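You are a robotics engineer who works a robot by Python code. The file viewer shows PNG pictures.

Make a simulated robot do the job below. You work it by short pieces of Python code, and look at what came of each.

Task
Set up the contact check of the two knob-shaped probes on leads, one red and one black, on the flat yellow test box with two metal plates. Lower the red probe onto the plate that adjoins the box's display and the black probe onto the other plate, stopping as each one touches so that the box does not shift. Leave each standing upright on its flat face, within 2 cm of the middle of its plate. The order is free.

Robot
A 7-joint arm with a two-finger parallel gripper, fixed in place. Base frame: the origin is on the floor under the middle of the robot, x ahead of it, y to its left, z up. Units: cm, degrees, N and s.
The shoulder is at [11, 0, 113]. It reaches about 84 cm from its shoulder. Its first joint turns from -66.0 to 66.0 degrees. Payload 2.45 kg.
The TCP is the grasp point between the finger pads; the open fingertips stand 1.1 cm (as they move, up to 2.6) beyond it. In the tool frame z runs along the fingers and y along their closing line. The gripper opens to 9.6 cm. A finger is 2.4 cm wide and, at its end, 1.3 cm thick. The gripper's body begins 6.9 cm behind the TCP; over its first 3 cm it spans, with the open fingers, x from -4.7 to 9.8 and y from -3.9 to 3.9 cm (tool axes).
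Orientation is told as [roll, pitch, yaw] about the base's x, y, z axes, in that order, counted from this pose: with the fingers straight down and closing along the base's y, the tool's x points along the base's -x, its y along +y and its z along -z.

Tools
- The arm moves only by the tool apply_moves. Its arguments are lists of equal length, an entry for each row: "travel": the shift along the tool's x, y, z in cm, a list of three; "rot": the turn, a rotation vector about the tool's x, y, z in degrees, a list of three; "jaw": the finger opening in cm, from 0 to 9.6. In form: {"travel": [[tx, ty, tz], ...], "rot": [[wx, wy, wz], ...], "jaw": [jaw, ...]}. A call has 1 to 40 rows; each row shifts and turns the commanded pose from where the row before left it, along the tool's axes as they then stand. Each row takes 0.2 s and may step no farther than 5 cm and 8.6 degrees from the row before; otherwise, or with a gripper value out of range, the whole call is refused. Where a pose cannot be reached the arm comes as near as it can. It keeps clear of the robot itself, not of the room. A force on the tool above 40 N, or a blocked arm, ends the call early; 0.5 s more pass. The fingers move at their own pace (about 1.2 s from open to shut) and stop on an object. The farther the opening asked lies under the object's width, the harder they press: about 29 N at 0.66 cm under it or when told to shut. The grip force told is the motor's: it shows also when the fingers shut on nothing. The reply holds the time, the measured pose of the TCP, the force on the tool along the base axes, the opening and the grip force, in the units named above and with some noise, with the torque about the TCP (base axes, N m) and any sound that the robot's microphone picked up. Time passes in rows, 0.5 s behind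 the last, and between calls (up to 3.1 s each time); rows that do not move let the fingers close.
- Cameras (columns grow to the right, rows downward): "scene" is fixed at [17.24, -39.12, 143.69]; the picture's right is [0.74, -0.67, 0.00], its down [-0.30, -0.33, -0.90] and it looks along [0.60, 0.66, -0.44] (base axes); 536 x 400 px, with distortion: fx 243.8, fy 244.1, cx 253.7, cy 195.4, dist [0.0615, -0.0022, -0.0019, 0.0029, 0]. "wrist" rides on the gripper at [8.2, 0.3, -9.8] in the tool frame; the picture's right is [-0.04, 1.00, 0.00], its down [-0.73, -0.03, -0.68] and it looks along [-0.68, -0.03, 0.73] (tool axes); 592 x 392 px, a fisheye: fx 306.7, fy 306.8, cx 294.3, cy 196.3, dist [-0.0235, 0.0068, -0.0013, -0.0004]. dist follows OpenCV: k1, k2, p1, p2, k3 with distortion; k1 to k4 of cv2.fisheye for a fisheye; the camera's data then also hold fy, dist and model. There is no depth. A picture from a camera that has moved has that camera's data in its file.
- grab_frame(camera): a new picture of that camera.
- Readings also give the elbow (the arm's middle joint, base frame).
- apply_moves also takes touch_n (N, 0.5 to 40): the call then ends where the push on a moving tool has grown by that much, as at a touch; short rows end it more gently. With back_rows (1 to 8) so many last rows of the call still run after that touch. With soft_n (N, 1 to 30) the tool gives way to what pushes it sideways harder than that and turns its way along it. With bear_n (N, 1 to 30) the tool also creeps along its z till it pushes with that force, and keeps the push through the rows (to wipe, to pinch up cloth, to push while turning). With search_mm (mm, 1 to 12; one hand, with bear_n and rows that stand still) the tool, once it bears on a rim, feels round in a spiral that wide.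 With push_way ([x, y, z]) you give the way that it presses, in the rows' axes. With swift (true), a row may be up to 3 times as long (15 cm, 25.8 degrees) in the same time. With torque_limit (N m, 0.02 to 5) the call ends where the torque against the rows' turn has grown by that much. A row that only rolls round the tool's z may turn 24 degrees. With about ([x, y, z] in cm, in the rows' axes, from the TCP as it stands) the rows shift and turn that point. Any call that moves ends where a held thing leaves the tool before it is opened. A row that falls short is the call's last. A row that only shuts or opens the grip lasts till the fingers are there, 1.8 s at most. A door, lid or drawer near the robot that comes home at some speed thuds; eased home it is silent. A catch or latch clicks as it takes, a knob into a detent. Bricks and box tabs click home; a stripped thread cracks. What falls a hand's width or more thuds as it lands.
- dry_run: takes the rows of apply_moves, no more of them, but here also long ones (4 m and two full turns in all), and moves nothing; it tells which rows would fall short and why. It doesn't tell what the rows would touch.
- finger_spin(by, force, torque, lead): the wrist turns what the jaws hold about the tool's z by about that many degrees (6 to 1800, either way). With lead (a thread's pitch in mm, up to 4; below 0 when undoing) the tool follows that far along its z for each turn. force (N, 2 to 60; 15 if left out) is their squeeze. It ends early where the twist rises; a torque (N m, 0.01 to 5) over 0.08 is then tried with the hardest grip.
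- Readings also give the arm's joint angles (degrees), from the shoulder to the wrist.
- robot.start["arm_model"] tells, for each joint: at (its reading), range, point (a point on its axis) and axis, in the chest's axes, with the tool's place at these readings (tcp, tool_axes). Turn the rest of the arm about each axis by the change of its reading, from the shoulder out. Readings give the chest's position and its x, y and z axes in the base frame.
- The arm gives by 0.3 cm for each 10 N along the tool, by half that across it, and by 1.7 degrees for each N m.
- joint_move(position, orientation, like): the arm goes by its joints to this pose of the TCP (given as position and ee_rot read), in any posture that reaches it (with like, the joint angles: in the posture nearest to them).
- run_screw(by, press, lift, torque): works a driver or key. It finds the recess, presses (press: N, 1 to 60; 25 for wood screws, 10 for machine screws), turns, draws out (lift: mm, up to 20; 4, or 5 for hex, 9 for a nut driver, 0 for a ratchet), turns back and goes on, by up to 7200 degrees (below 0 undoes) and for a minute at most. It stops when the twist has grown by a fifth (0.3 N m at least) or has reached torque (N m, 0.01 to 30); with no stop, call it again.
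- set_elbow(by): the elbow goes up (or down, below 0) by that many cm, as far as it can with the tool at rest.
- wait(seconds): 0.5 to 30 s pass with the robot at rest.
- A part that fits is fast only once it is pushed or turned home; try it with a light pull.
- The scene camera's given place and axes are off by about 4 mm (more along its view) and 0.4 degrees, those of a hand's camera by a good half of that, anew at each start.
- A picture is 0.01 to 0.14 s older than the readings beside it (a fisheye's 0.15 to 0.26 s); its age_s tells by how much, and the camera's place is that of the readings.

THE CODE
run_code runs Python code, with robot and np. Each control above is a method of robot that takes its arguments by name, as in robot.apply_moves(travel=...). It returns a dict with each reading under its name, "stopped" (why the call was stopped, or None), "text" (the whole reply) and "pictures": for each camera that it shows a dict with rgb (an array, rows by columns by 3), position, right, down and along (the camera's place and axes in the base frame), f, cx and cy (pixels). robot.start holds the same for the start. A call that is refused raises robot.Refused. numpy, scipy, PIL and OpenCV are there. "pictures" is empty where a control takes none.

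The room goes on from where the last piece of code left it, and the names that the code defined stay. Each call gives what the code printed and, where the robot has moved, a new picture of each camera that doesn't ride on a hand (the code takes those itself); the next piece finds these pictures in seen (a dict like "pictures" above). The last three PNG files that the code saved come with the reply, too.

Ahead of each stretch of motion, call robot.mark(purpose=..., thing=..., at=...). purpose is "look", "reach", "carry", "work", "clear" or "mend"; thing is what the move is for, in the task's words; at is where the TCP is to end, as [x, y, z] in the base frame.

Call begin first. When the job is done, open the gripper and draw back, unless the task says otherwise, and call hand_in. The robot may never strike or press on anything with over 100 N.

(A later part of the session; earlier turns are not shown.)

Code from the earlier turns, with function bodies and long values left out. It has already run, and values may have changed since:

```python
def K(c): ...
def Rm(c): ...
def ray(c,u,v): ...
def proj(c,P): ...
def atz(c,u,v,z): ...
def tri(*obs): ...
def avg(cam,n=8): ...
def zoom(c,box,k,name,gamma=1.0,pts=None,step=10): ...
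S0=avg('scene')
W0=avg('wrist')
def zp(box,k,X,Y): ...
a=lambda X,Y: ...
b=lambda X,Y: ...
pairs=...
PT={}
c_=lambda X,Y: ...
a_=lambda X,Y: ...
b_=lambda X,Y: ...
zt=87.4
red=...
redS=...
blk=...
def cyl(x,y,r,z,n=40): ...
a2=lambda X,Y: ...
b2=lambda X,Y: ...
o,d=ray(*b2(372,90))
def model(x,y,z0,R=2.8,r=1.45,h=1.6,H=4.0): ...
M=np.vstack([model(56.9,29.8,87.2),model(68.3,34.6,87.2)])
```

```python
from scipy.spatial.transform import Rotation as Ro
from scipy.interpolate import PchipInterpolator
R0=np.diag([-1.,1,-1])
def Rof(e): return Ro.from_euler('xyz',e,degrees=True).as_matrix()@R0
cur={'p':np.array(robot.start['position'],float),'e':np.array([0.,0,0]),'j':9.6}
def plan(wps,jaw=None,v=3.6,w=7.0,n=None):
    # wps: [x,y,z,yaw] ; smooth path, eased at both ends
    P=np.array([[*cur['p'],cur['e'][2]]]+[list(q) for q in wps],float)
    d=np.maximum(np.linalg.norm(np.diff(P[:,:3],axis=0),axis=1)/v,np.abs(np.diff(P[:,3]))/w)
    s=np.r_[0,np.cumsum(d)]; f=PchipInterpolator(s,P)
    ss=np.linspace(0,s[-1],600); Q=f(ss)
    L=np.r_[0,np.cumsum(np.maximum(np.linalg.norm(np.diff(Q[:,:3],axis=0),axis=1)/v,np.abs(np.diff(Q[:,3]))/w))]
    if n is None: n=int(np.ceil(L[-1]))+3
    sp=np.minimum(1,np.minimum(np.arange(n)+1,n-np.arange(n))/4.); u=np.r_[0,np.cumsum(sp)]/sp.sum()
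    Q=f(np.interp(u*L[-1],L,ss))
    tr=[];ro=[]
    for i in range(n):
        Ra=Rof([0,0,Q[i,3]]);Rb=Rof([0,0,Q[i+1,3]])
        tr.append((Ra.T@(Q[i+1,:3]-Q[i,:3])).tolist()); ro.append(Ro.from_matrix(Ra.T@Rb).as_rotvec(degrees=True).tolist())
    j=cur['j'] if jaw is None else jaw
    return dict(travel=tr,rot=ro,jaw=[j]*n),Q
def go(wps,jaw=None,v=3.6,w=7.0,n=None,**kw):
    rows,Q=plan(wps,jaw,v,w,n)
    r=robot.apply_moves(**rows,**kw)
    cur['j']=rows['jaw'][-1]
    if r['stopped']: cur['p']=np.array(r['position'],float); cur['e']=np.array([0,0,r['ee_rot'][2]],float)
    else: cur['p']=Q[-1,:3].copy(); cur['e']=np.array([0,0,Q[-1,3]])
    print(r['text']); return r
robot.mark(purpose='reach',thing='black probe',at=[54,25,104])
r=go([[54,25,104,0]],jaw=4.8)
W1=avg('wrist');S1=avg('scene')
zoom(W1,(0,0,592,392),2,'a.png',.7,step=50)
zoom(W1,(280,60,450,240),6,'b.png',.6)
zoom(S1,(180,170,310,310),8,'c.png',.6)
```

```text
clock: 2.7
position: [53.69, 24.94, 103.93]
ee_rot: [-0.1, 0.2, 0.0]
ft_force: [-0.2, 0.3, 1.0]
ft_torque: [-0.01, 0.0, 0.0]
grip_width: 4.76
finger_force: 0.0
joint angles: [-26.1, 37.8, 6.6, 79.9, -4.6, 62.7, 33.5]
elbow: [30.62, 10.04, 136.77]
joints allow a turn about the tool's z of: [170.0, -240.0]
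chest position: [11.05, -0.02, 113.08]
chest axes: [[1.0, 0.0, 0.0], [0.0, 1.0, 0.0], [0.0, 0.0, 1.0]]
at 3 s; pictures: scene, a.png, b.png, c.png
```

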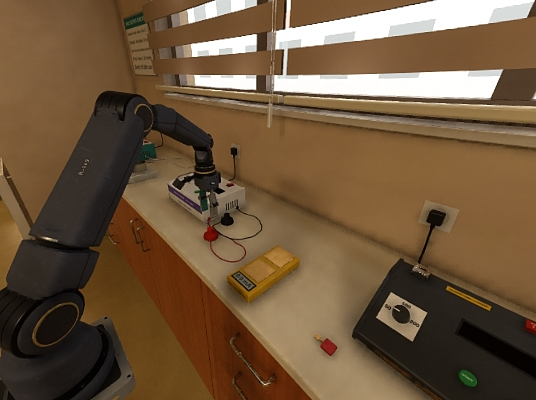

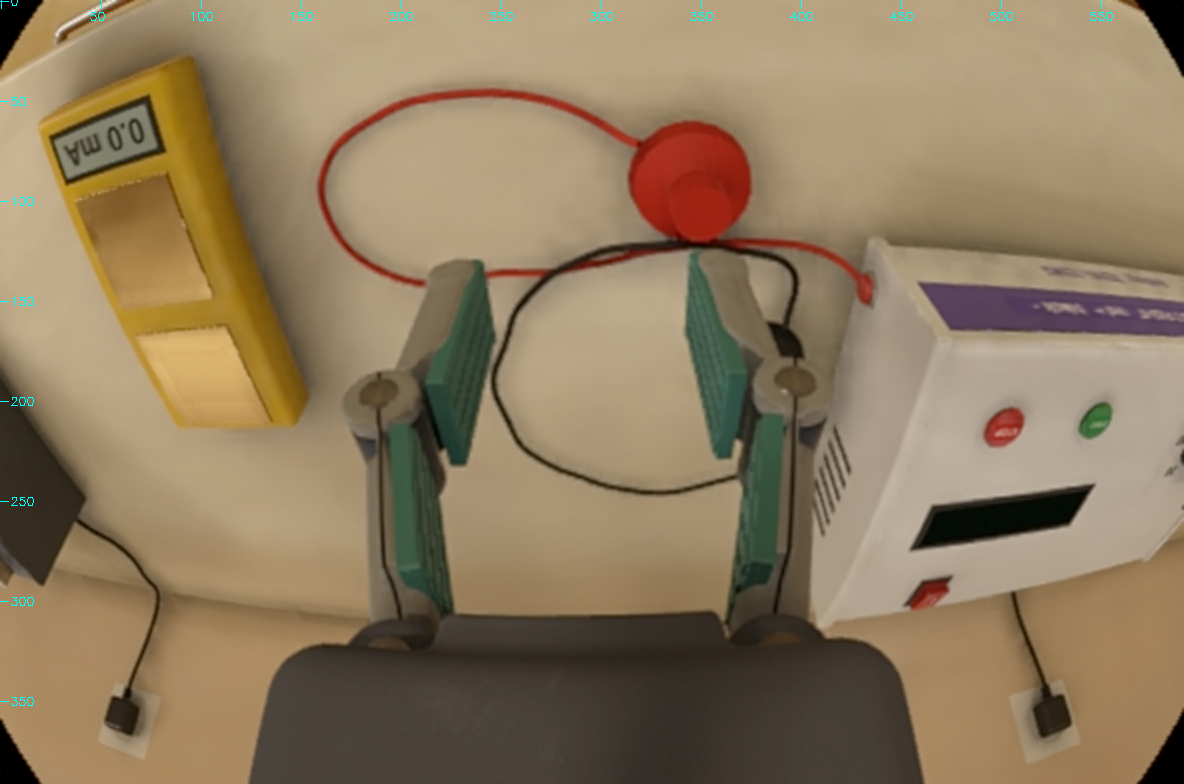

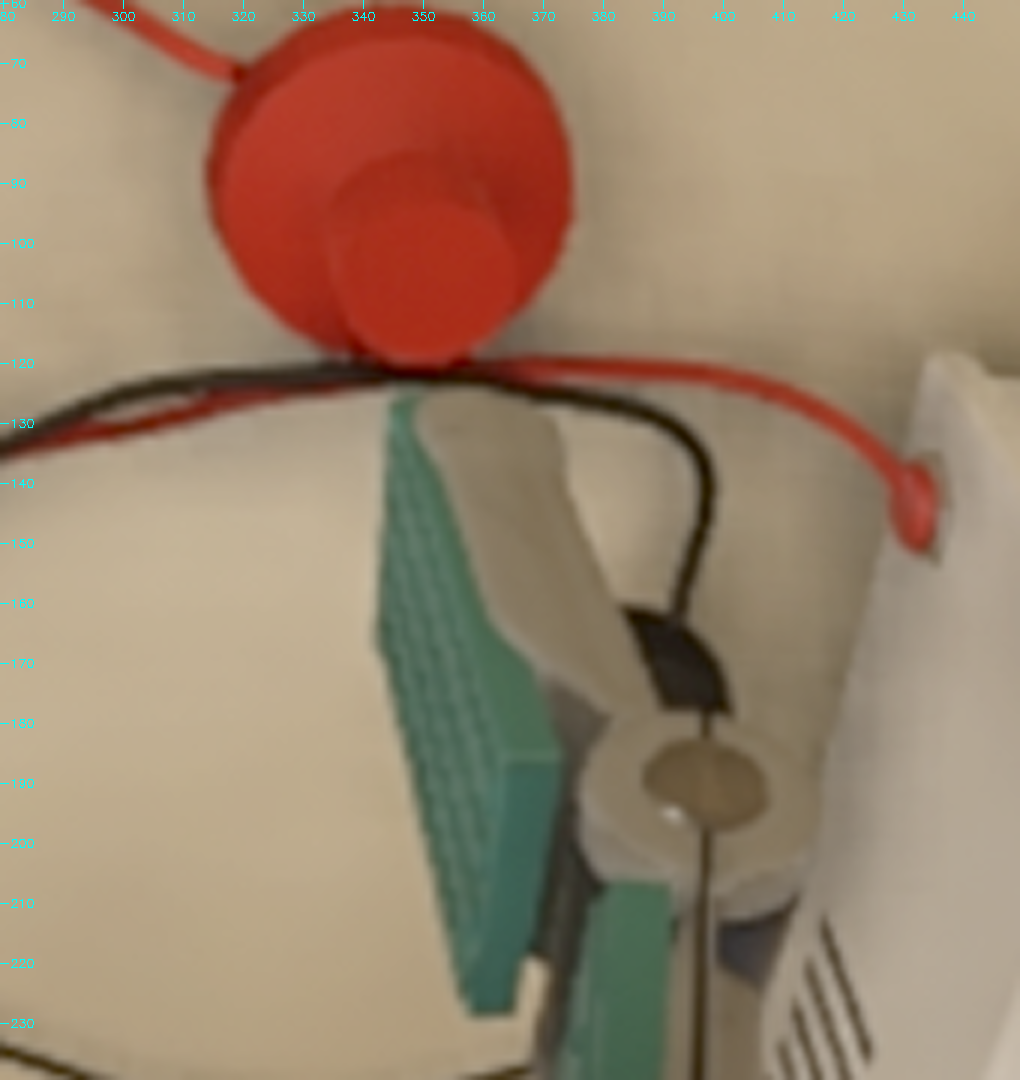

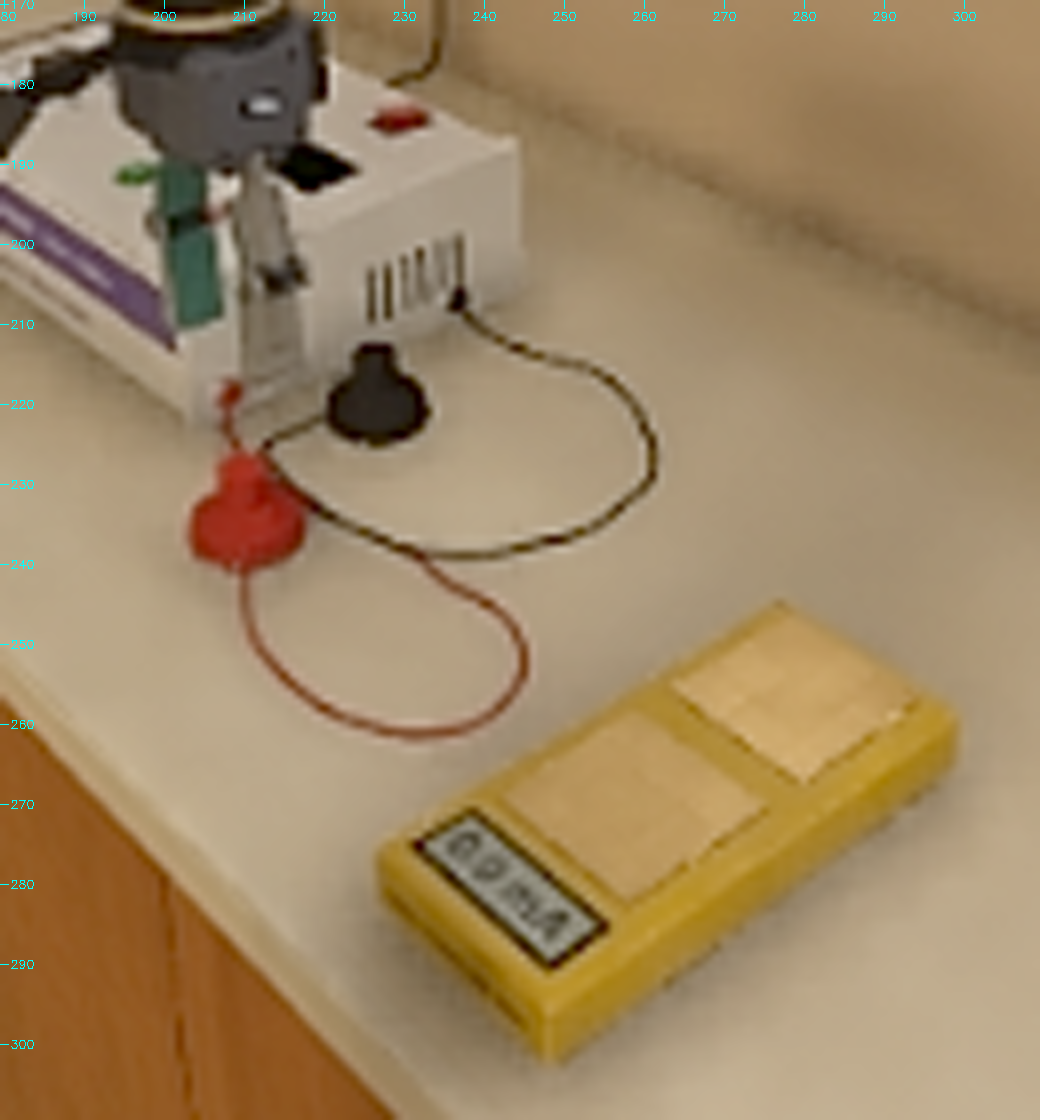

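```python
from scipy.optimize import least_squares
from scipy.spatial import ConvexHull
def sd_hull(pts2,q):
    h=ConvexHull(pts2); return (q@h.equations[:,:2].T+h.equations[:,2]).max(1)
def body(x,y,z0,R,h): return np.vstack([cyl(x,y,R,z0,72),cyl(x,y,R,z0+h,72)])
w1=lambda X,Y:zp((280,60),6,X,Y); w0=lambda X,Y:zp((430,120),10,X,Y); s1=lambda X,Y:zp((180,170),8,X,Y)
obsB=[(W1,np.array([w1(*p) for p in [(390,6),(300,28),(222,110),(207,180),(225,255),(280,325),(480,25),(545,90),(575,180),(555,265)]])),
(W0,np.array([w0(*p) for p in [(470,220),(540,245),(585,310),(605,375),(290,335),(266,420),(285,490),(330,545)]])),
(S1,np.array([s1(*p) for p in [(190,530),(203,557),(265,568),(296,550),(305,520)]]))]
obsK=[(W1,np.array([w1(*p) for p in [(420,368),(470,355),(513,285),(350,335),(332,270),(327,230)]])),
(W0,np.array([w0(*p) for p in [(603,520),(590,480),(560,590),(510,605),(465,580)]])),
(S1,np.array([s1(*p) for p in [(243,452),(220,472),(268,472)]]))]
def res(p):
    x,y,z0,R,h,r,zt_=p; o=[]
    for c,q in obsB: o+=list(sd_hull(proj(c,body(x,y,z0,R,h)),q))
    for c,q in obsK: o+=list(sd_hull(proj(c,body(x,y,zt_-2,r,2)),q))
    # upper rim of body in W1 and W0
    o+=list(sd_hull(proj(W1,cyl(x,y,R,z0+h,72)),np.array([w1(400,40),w1(280,85),w1(222,180)])))
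    o+=list(sd_hull(proj(W0,cyl(x,y,R,z0+h,72)),np.array([w0(500,283),w0(380,335),w0(305,450)])))
    o+=list(sd_hull(proj(W1,cyl(x,y,r,zt_,72)),np.array([w1(420,198)])))
    return o
f=least_squares(res,[56.8,29.7,87.3,2.7,1.5,1.25,91.2]); print(f.x.round(2),np.std(f.fun))
wa=lambda X,Y:(W1,*zp((0,0),2,X,Y))
print('display corner',tri(wa(150,96),b(649,190)),tri(wa(66,184),b(174,376)))
print('unit rear top',tri(a2(1015,270),b2(163,955),wa(826,624)),'front top',tri(b2(535,345),wa(944,345)),'front bottom',tri(b2(372,90),wa(872,238)))
# finger knuckle: outer extent (x face at 1.2 cm from the TCP)
for nm,p in [('knuckleR',(830,392)),('knuckleL',(344,405)),('tipR in',(692,255)),('tipR out',(740,258)),('tipL in',(484,262))]:
    o,d=ray(*wa(*p)); print(nm,(o+d*(53.69-1.2-o[0])/d[0]-np.array([53.69,24.94,103.93])).round(2))
x,y,z0,R_,h_,r_,ztop=f.x
qb=np.array([s1(*p) for p in [(328,405),(340,433),(378,445),(415,433),(430,408),(420,388)]]); qk=np.array([s1(*p) for p in [(375,342),(353,358),(397,358)]])
qw0=np.array([w0(*p) for p in [(490,785),(540,803),(575,870)]]); qw1=np.array([w1(*p) for p in [(630,605),(690,632),(722,680)]])
g=least_squares(lambda p:np.r_[sd_hull(proj(S1,body(*p,z0,R_,h_)),qb),sd_hull(proj(S1,body(*p,ztop-2,r_,2)),qk),sd_hull(proj(W0,body(*p,z0,R_,h_)),qw0),sd_hull(proj(W1,body(*p,z0,R_,h_)),qw1)],[68.3,34.6]); print(g.x,g.fun.round(1))
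```

```text
[56.33 29.27 87.84  2.63  1.45  1.22 91.84] 0.8225961615854412
display corner (array([48.32,  5.78, 90.53]), [0.13, 0.13]) (array([51.19, -1.95, 90.67]), [0.03, 0.03])
unit rear top (array([82.86, 39.81, 97.13]), [0.16, 0.09, 0.1]) front top (array([59.87, 39.56, 95.75]), [0.15, 0.15]) front bottom (array([59.15, 38.95, 88.  ]), [0.16, 0.16])
knuckleR [-1.2   4.15  2.48]
knuckleL [-1.2  -4.27  2.47]
tipR in [-1.2   2.33 -2.11]
tipR out [-1.2   3.4  -1.97]
tipL in [-1.2  -2.34 -2.11]
[67.3319003  33.68274298] [-1.2 -1.2 -0.2  0.3  1.4  0.3  0.1 -1.3  0.9  0.5  0.7  0.3  0.6  0.2
  0.2]
at 3 s; pictures: none, as the robot has not moved
```

```python
cur['p']=np.array(r['position'],float)
robot.mark(purpose='reach',thing='black probe',at=[67.4,33.8,97])
r=go([[65.5,32.5,100,34],[67.4,33.8,97,40]],v=3.2)
W2=avg('wrist');S2=avg('scene')
M=np.vstack([model(67.4,33.8,87.8,2.63,1.22,1.45,4.0),model(56.33,29.27,87.8,2.63,1.22,1.45,4.0)])
zoom(W2,(0,0,592,392),2,'a.png',.7,M,step=50)
zoom(W2,(220,30,370,180),7,'b.png',.45)
zoom(S2,(180,170,270,260),10,'c.png',.6)
```

```text
clock: 4.8
position: [63.74, 31.32, 100.92]
ee_rot: [0.1, 0.1, 29.3]
ft_force: [-0.1, 1.1, -0.7]
ft_torque: [-0.03, 0.01, -0.02]
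grip_width: 4.76
finger_force: 0.1
joint angles: [-29.3, 73.9, 11.0, 15.4, -10.5, 91.0, 3.0]
elbow: [38.44, 15.87, 119.25]
out of reach, approached as far as the arm can: row 7 (row 7: the arm is stretched; short by 2.0 cm and 4.0 degrees)
joints allow a turn about the tool's z of: [170.0, -180.0]
chest position: [11.05, -0.02, 113.08]
chest axes: [[1.0, 0.0, 0.0], [0.0, 1.0, 0.0], [0.0, 0.0, 1.0]]
at 5 s; pictures: scene, a.png, b.png, c.png
```

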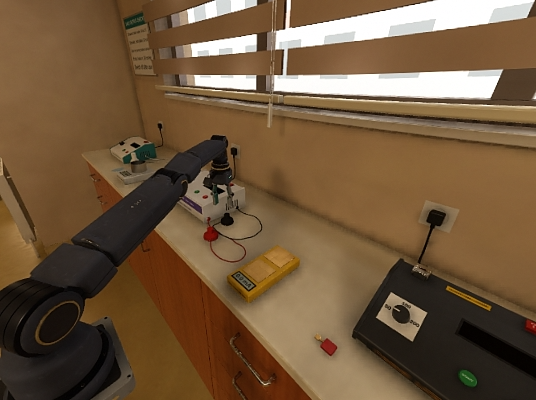

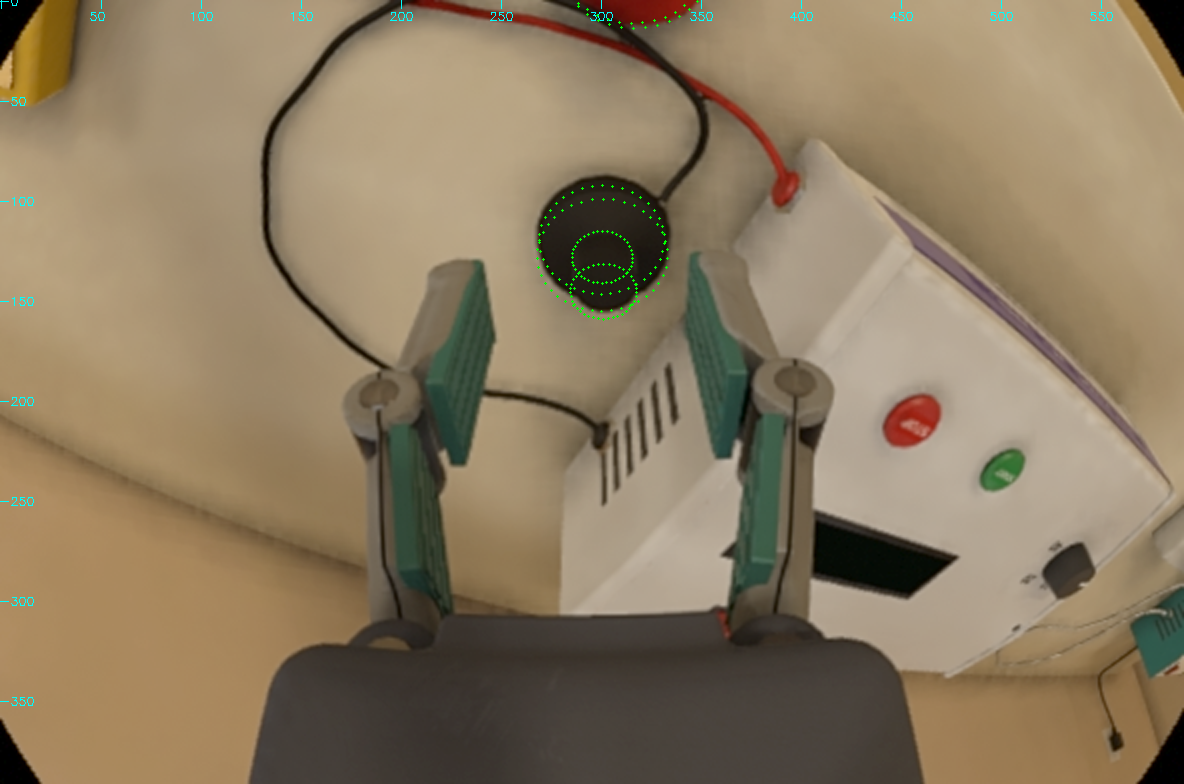

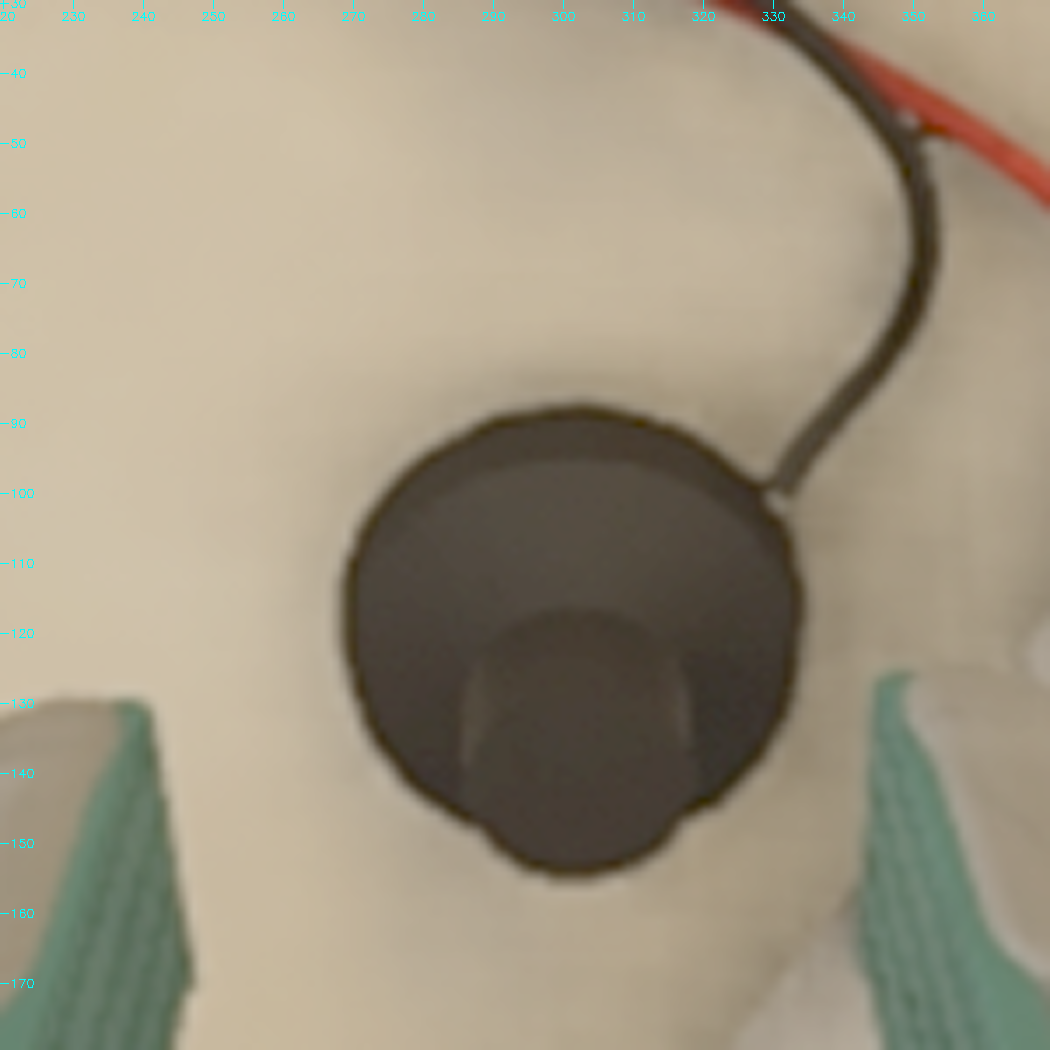

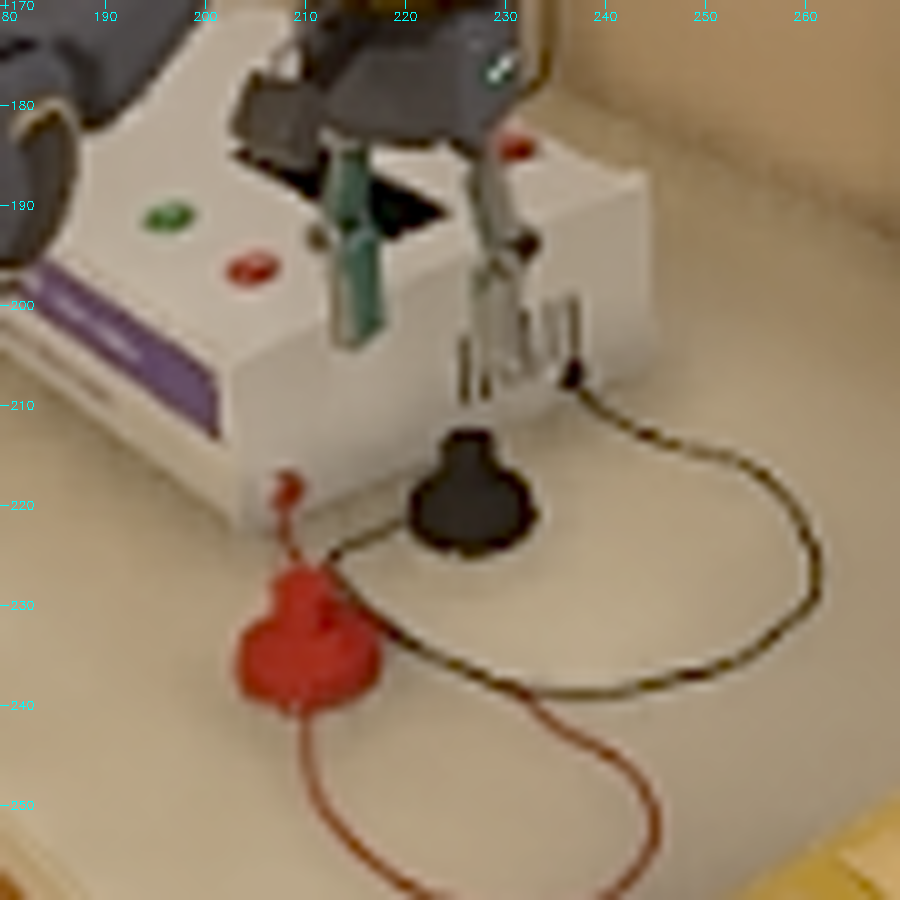

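```python
zoom(W1,(10,20,170,225),5,'a.png',.8)
zoom(W1,(425,180,575,310),7,'b.png',.8)
zoom(W2,(370,70,530,310),5,'c.png',.8)
print({k:v for k,v in W2.items() if k!='rgb'}, r['stopped'])
```

```text
{'position': array([ 56.5 ,  27.73, 110.72]), 'right': array([-0.4516,  0.8923, -0.0012]), 'down': array([0.654 , 0.3319, 0.6798]), 'along': array([ 0.6069,  0.3062, -0.7335]), 'f': 306.7, 'cx': 294.3, 'cy': 196.3, 'fy': 306.8, 'dist': array([-0.0235,  0.0068, -0.0013, -0.0004]), 'model': 'fisheye', 'age_s': 0.193} None
at 5 s; pictures: a.png, b.png, c.png
```

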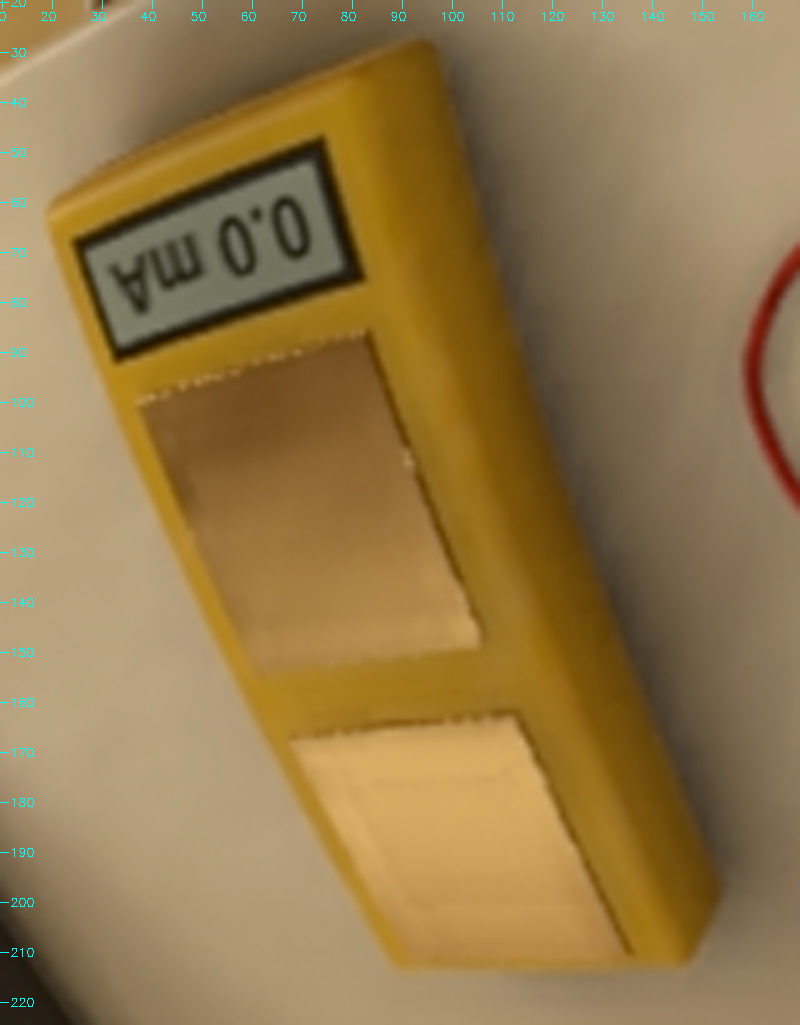

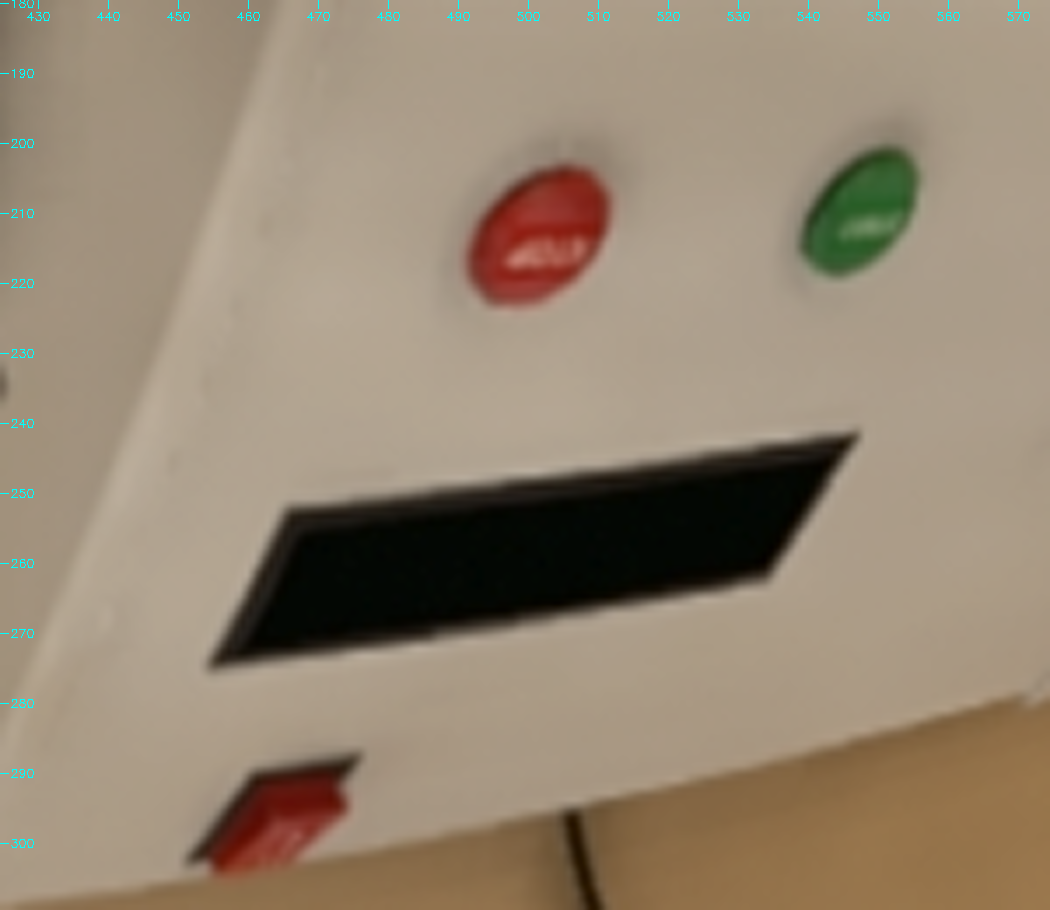

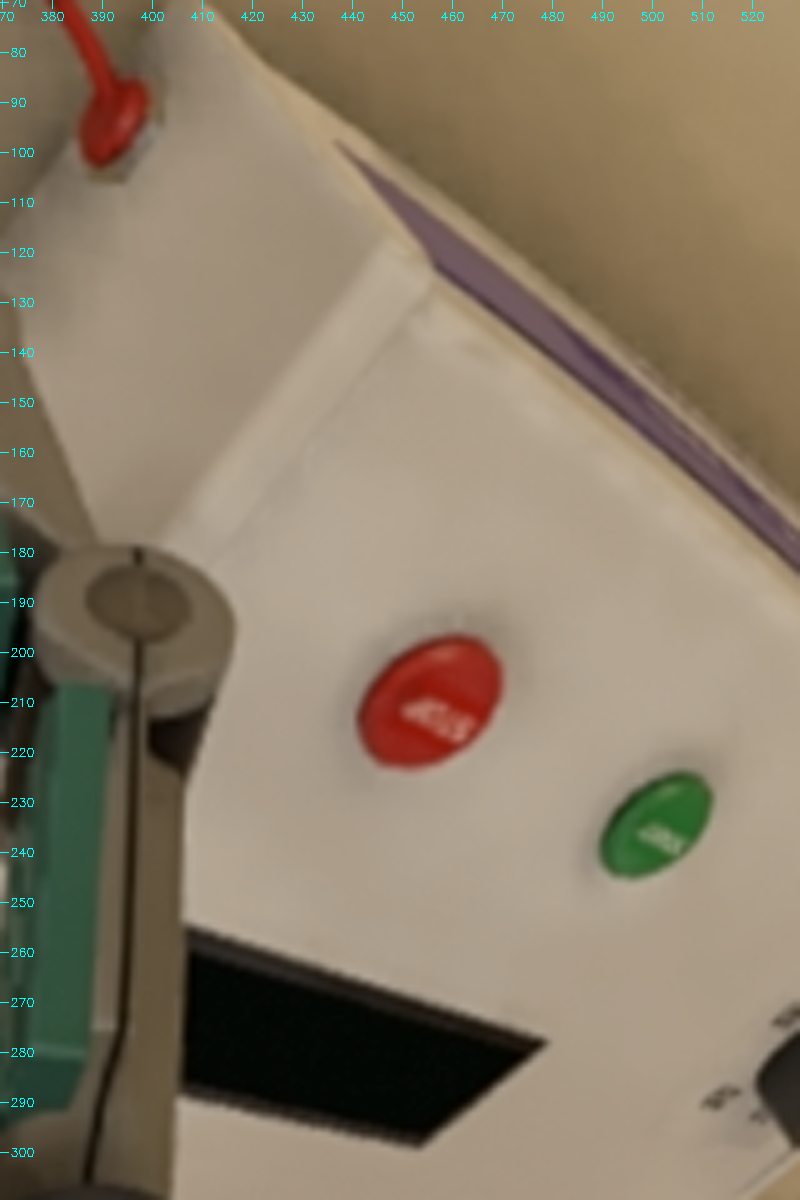

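```python
CAM={'S':S1,'W0':W0,'W1':W1,'W2':W2}
A=lambda X,Y:('S',*zp((220,238),12,X,Y)); B=lambda X,Y:('W0',*zp((220,85),7,X,Y)); C=lambda X,Y:('W1',*zp((10,20),5,X,Y))
U0=lambda X,Y:('W0',*zp((460,160),7,X,Y)); U1=lambda X,Y:('W1',*zp((425,180),7,X,Y)); U2=lambda X,Y:('W2',*zp((370,70),5,X,Y)); US=lambda X,Y:('S',*zp((180,170),10,X,Y))
third={'d_nl':(324,135),'d_fl':(365,279),'d_fr':(115,363),'d_nr':(73,243),'p1_nl':(369,332),'p1_fl':(481,646),'p1_fr':(256,677),'p1_nr':(137,402),'p2_nl':(514,714),'p2_fl':(633,957),'p2_nr':(291,738)}
OB={k:[A(*pairs[k][0]),B(*pairs[k][1]),C(*v)] for k,v in third.items()}
OB['stop']=[U0(607,497),U1(539,236),U2(430,702),US(253,270)]
OB['start']=[U0(771,474),U1(859,211),U2(656,824),US(170,217)]
OB['ud1']=[U0(753,604),U1(861,431),U2(550,1042)]
OB['ud2']=[U0(694,694),U1(770,578),U2(421,1148)]
OB['ud3']=[U0(391,758),U1(206,669),US(450,213)]
OB['sock']=[('W0',*w0(803,697)),('W1',*w1(913,505)),U2(115,122),US(288,488)]
w2=lambda X,Y:zp((220,30),7,X,Y)
def adj(c,t,rv):
    c=dict(c); Rc=Rm(c); c['position']=c['position']+Rc.T@t; Rn=Ro.from_rotvec(rv,degrees=True).as_matrix()@Rc
    c['right'],c['down'],c['along']=Rn; return c
names=list(OB); X0=np.array([tri(*[(CAM[n],u,v) for n,u,v in OB[k]])[0] for k in names])
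arr=lambda f,l:np.array([f(*p) for p in l])
SIL=[('r','body','W1',obsB[0][1]),('r','body','W0',obsB[1][1]),('r','body','S',obsB[2][1]),('r','knob','W1',obsK[0][1]),('r','knob','W0',obsK[1][1]),('r','knob','S',obsK[2][1]),
('r','rim','W1',arr(w1,[(400,40),(280,85),(222,180)])),('r','rim','W0',arr(w0,[(500,283),(380,335),(305,450)])),('r','top','W1',arr(w1,[(420,198)])),('r','neck','W1',arr(w1,[(410,150),(345,180)])),('r','neck','W0',arr(w0,[(500,398),(430,440)])),
('b','body','S',qb),('b','knob','S',qk),('b','body','W0',qw0),('b','body','W1',qw1),
('b','body','W2',arr(w2,[(575,404),(480,426),(400,480),(350,560),(340,620),(358,715),(420,793),(680,428),(745,475),(795,560),(803,610),(782,725),(720,805)])),
('b','knob','W2',arr(w2,[(575,882),(520,865),(635,865),(462,740),(693,740)])),('b','rim','W2',arr(w2,[(575,458),(450,487),(700,485)])),('b','neck','W2',arr(w2,[(578,608),(510,630),(645,630)]))]
def cams(p):
    o={'S':adj(S1,p[0:3],p[3:6])}
    for i,n in enumerate(['W0','W1','W2']): o[n]=adj(CAM[n],p[6:9]+p[12+6*i:15+6*i],p[9:12]+p[15+6*i:18+6*i])
    return o
def resid(p):
    cs=cams(p); q=p[30:40]; X=p[40:].reshape(-1,3)
    o=list(p[0:3]/.4)+list(p[3:6]/.4)+list(p[6:9]/.2)+list(p[9:12]/.25)+list(p[12:30]/np.tile([.04]*3+[.07]*3,3))
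    for k,P in zip(names,X):
        for n,u,v in OB[k]: o+=list((proj(cs[n],P)[0]-[u,v])/.4)
    rx,ry,bx,by,z0,R,h,hn,r,H=q
    for w_,part,n,pts in SIL:
        x,y=(rx,ry) if w_=='r' else (bx,by)
        Mo={'body':lambda:body(x,y,z0,R,h),'knob':lambda:body(x,y,z0+hn,r,H-hn),'rim':lambda:cyl(x,y,R,z0+h,72),'top':lambda:cyl(x,y,r,z0+H,72),'neck':lambda:cyl(x,y,r,z0+hn,72)}[part]()
        o+=list(sd_hull(proj(cs[n],Mo),pts)/.6)
    return np.array(o)
p0=np.r_[np.zeros(30),56.4,29.3,67.3,33.8,87.7,2.63,1.3,1.8,1.22,4.0,X0.ravel()]
F=least_squares(resid,p0,loss='soft_l1')
print(F.x[:12].round(2)); print(F.x[30:40].round(2), np.std(F.fun))
XP=dict(zip(names,F.x[40:].reshape(-1,3)))
for k in XP: print(k,XP[k].round(2))
P1=np.mean([XP[k] for k in XP if k.startswith('p1')],0); P2=(XP['p2_fl']+XP['p2_nr'])/2; print(P1,P2)
cw=lambda c:adj(c,F.x[6:9],F.x[9:12]); csn=lambda c:adj(c,F.x[0:3],F.x[3:6])
```

```text
[-0.19  0.13  0.01  0.04  0.27 -0.17 -0.1  -0.14 -0.21  0.15  0.03 -0.07]
[56.06 29.15 66.84 33.43 88.12  2.61  1.38  2.3   1.21  3.94] 0.598541507588461
d_nl [48.04  5.74 90.72]
d_fl [50.98  5.74 90.79]
d_fr [50.99 -2.03 90.79]
d_nr [48.09 -2.07 90.71]
p1_nl [52.    5.45 90.81]
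p1_fl [59.05  5.46 91.06]
p1_fr [59.13 -1.74 90.94]
p1_nr [51.98 -1.77 90.83]
p2_nl [60.92  5.43 90.99]
p2_fl [68.16  5.46 90.93]
p2_nr [61.03 -1.77 90.83]
stop [63.73 44.04 97.13]
start [63.68 50.87 97.18]
ud1 [69.03 54.66 97.47]
ud2 [72.92 54.85 97.71]
ud3 [72.21 41.43 98.1 ]
sock [60.93 38.06 89.98]
[55.54013574  1.85082357 90.90821414] [64.59578348  1.84271122 90.87866117]
at 5 s; pictures: none, as the robot has not moved
```

```python
def plan(wps,jaw=None,v=3.6,w=7.0,n=None):
    # wps: [x,y,z,pitch,yaw]
    P=np.array([[*cur['p'],*cur['e']]]+[[*q[:3],0,q[3],q[4]] for q in wps],float)
    cost=lambda Q:np.maximum(np.linalg.norm(np.diff(Q[:,:3],axis=0),axis=1)/v,np.linalg.norm(np.diff(Q[:,3:],axis=0),axis=1)/w)
    s=np.r_[0,np.cumsum(cost(P))]; f=PchipInterpolator(s,P)
    ss=np.linspace(0,s[-1],600); L=np.r_[0,np.cumsum(cost(f(ss)))]
    if n is None: n=int(np.ceil(L[-1]))+3
    sp=np.minimum(1,np.minimum(np.arange(n)+1,n-np.arange(n))/4.); u=np.r_[0,np.cumsum(sp)]/sp.sum()
    Q=f(np.interp(u*L[-1],L,ss)); tr=[];ro=[]
    for i in range(n):
        Ra=Rof(Q[i,3:]);Rb=Rof(Q[i+1,3:])
        tr.append((Ra.T@(Q[i+1,:3]-Q[i,:3])).tolist()); ro.append(Ro.from_matrix(Ra.T@Rb).as_rotvec(degrees=True).tolist())
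    return dict(travel=tr,rot=ro,jaw=[cur['j'] if jaw is None else jaw]*n),Q
def sync(r): cur['p']=np.array(r['position'],float); cur['e']=np.array(r['ee_rot'],float)
def go(wps,jaw=None,v=3.6,w=7.0,n=None,**kw):
    rows,Q=plan(wps,jaw,v,w,n); r=robot.apply_moves(**rows,**kw); cur['j']=rows['jaw'][-1]; sync(r); print(r['text']); return r
sync(r)
def grasp_tcp(x,y,ztip,pitch,yaw,ext=2.55):
    zd=Rof([0,pitch,yaw])[:,2]; mid=np.array([x,y,ztip+.75]); tip=mid+zd*(.75/-zd[2]); return tip-ext*zd
G=grasp_tcp(66.85,33.45,90.55,-14,35); print(G)
rows,Q=plan([[G[0],G[1],96.2,-14,35],[*G,-14,35],[G[0],G[1],100,-14,35],[64.3,2,99,-14,-30],[64.3,2,95.5,-14,-30]])
print(robot.dry_run(**rows)['text'])
for c,p,tcp in [(W0,b_(352,197)[1:],[41.22,4.2,110.5]),(W1,w1(393,398),[53.69,24.94,103.93])]:
    o,d=ray(cw(c),*p); print((o+d*(tcp[0]-1.2-o[0])/d[0]-tcp).round(2))
```

```text
[66.49784258 33.20341672 93.0242541 ]
every row is in reach
[-1.2   4.81 -1.25]
[-1.2   2.28 -2.52]
at 5 s; pictures: scene
```

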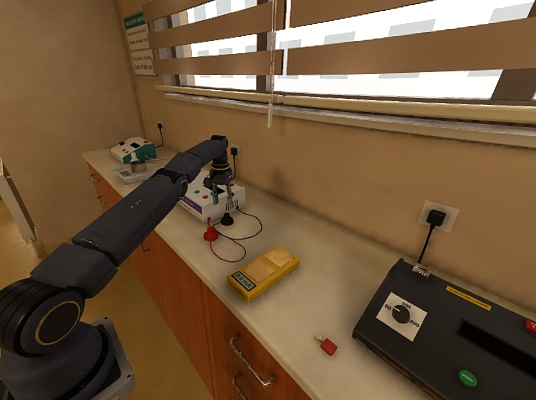

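```python
robot.mark(purpose='reach',thing='black probe',at=G.round(1).tolist())
r=go([[G[0]-.2,G[1]-.14,96.0,-14,35]],v=2.2,w=5)
W3=avg('wrist');S3=avg('scene')
q=F.x[30:40]
def pm(x,y,z0): return np.vstack([cyl(x,y,q[5],z0),cyl(x,y,q[5],z0+q[6]),cyl(x,y,q[8],z0+q[7]),cyl(x,y,q[8],z0+q[9])])
M=np.vstack([pm(q[0],q[1],q[4]),pm(q[2],q[3],q[4])])
zoom(cw(W3),(0,0,592,392),2,'a.png',.7,step=50)
zoom(cw(W3),(220,40,370,190),7,'b.png',.45,M)
zoom(csn(S3),(180,170,270,260),10,'c.png',.6)
```

```text
clock: 6.7
position: [66.62, 33.12, 96.2]
ee_rot: [-0.2, -14.3, 34.9]
ft_force: [0.1, -1.0, -0.7]
ft_torque: [-0.01, 0.01, 0.02]
grip_width: 4.76
finger_force: 0.0
joint angles: [-26.3, 65.0, 11.9, 44.5, -11.6, 57.1, 0.2]
elbow: [38.16, 14.18, 124.23]
joints allow a turn about the tool's z of: [190.0, -180.0]
chest position: [11.05, -0.02, 113.08]
chest axes: [[1.0, 0.0, 0.0], [0.0, 1.0, 0.0], [0.0, 0.0, 1.0]]
at 7 s; pictures: scene, a.png, b.png, c.png
```

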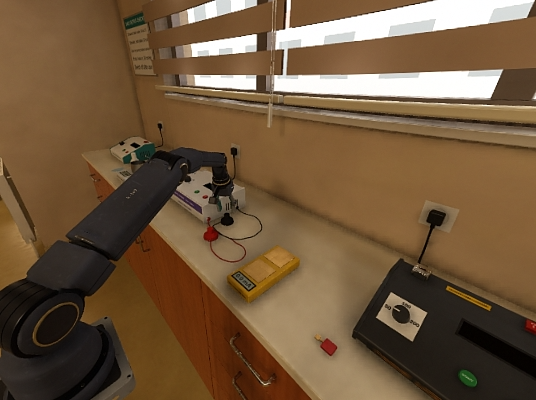

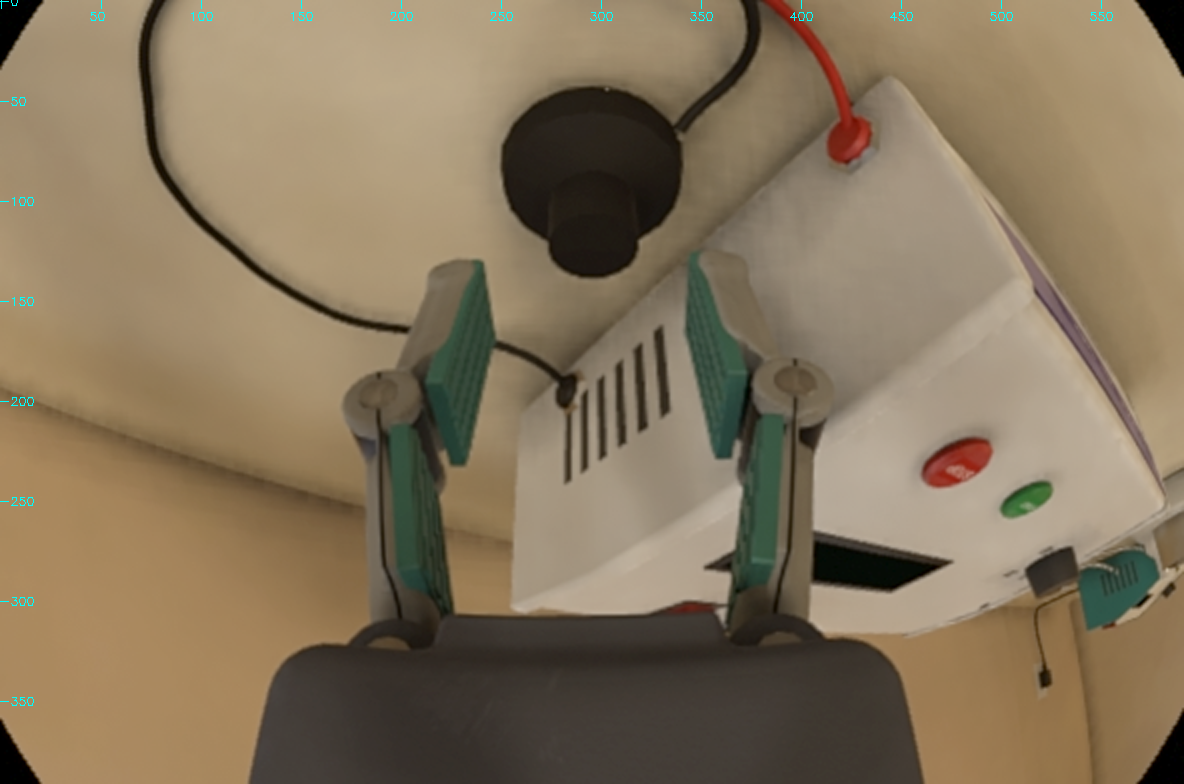

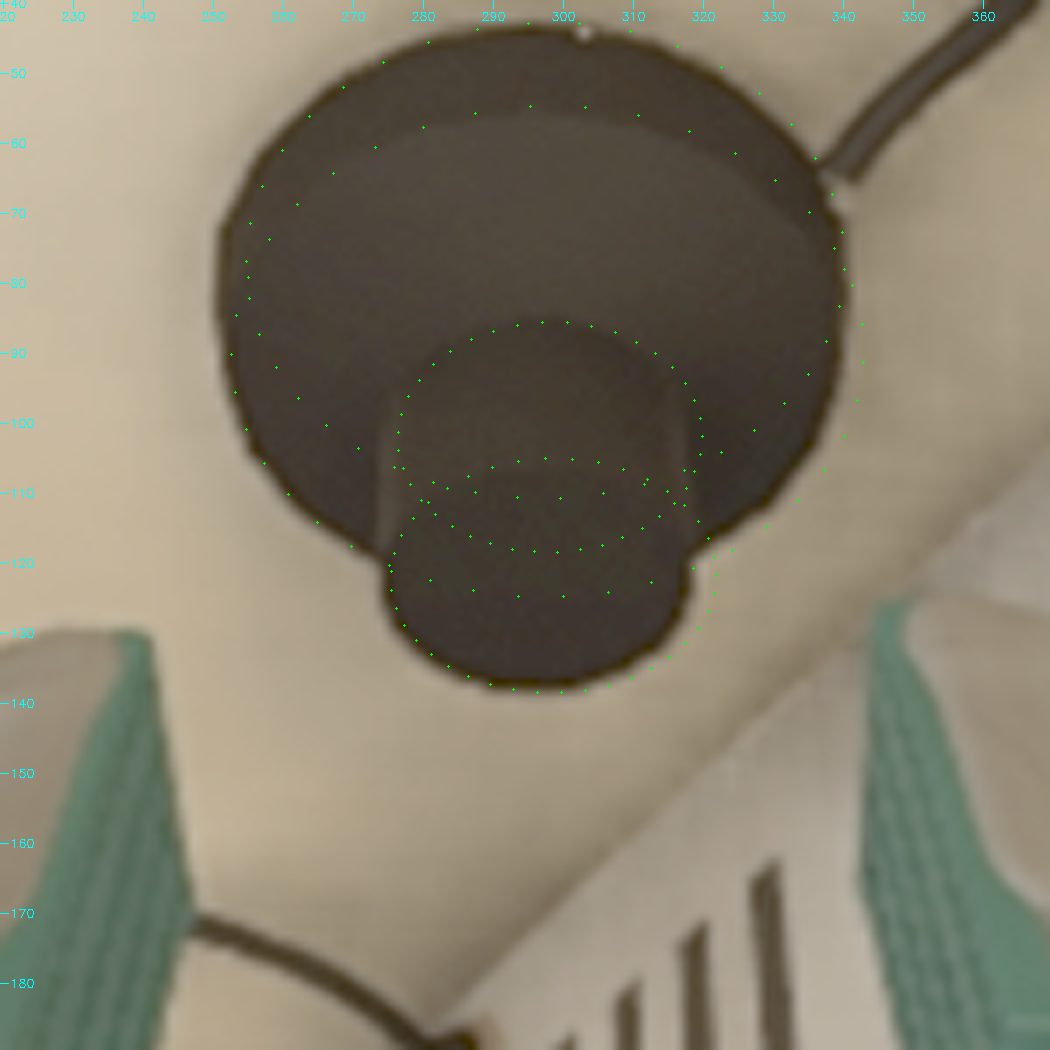

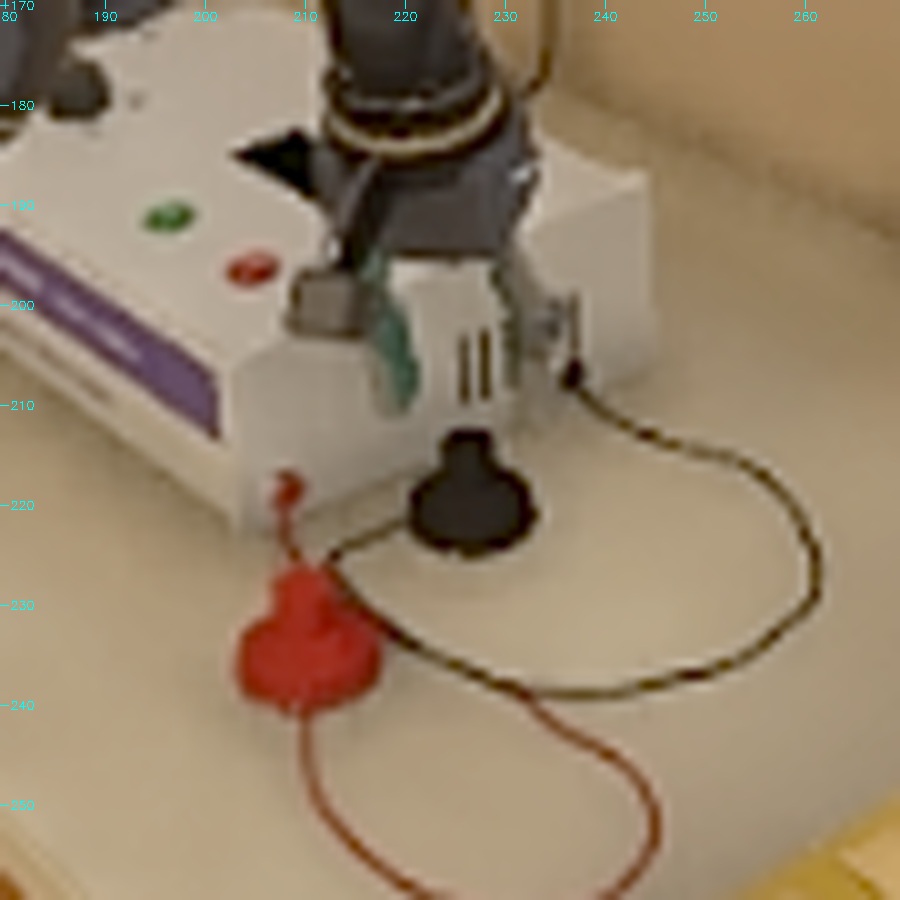

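```python
G=grasp_tcp(66.92,33.35,90.55,-14,35,2.6)
r=go([[*G,-14,35]],v=1.0,touch_n=6)
if not r['stopped']:
    r=robot.apply_moves(travel=[[0,0,0]],rot=[[0,0,0]],jaw=[1.75]); cur['j']=1.75; print(r['text']); sync(r)
GB=r
W4=avg('wrist');S4=avg('scene')
zoom(cw(W4),(0,0,592,392),2,'a.png',.6,step=50)
zoom(csn(S4),(180,170,270,260),10,'c.png',.6)
```

```text
clock: 8.7
position: [66.3, 33.18, 93.08]
ee_rot: [0.1, -13.7, 35.3]
ft_force: [0.4, -0.6, -0.2]
ft_torque: [0.03, 0.03, 0.02]
grip_width: 4.76
finger_force: 0.1
joint angles: [-26.3, 68.1, 11.7, 44.5, -11.6, 54.6, -0.1]
elbow: [38.26, 14.25, 122.43]
joints allow a turn about the tool's z of: [190.0, -180.0]
chest position: [11.05, -0.02, 113.08]
chest axes: [[1.0, 0.0, 0.0], [0.0, 1.0, 0.0], [0.0, 0.0, 1.0]]
clock: 9.7
position: [66.3, 33.18, 93.07]
ee_rot: [0.1, -13.7, 35.3]
ft_force: [0.3, 0.5, -0.2]
mean force: [0.0, 0.24, -0.01]
ft_torque: [0.03, -0.02, -0.02]
grip_width: 3.98
finger_force: 28.8
joint angles: [-26.3, 68.1, 11.7, 44.5, -11.6, 54.6, 0.0]
elbow: [38.26, 14.25, 122.43]
joints allow a turn about the tool's z of: [190.0, -180.0]
chest position: [11.05, -0.02, 113.08]
chest axes: [[1.0, 0.0, 0.0], [0.0, 1.0, 0.0], [0.0, 0.0, 1.0]]
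at 10 s; pictures: scene, a.png, c.png
```

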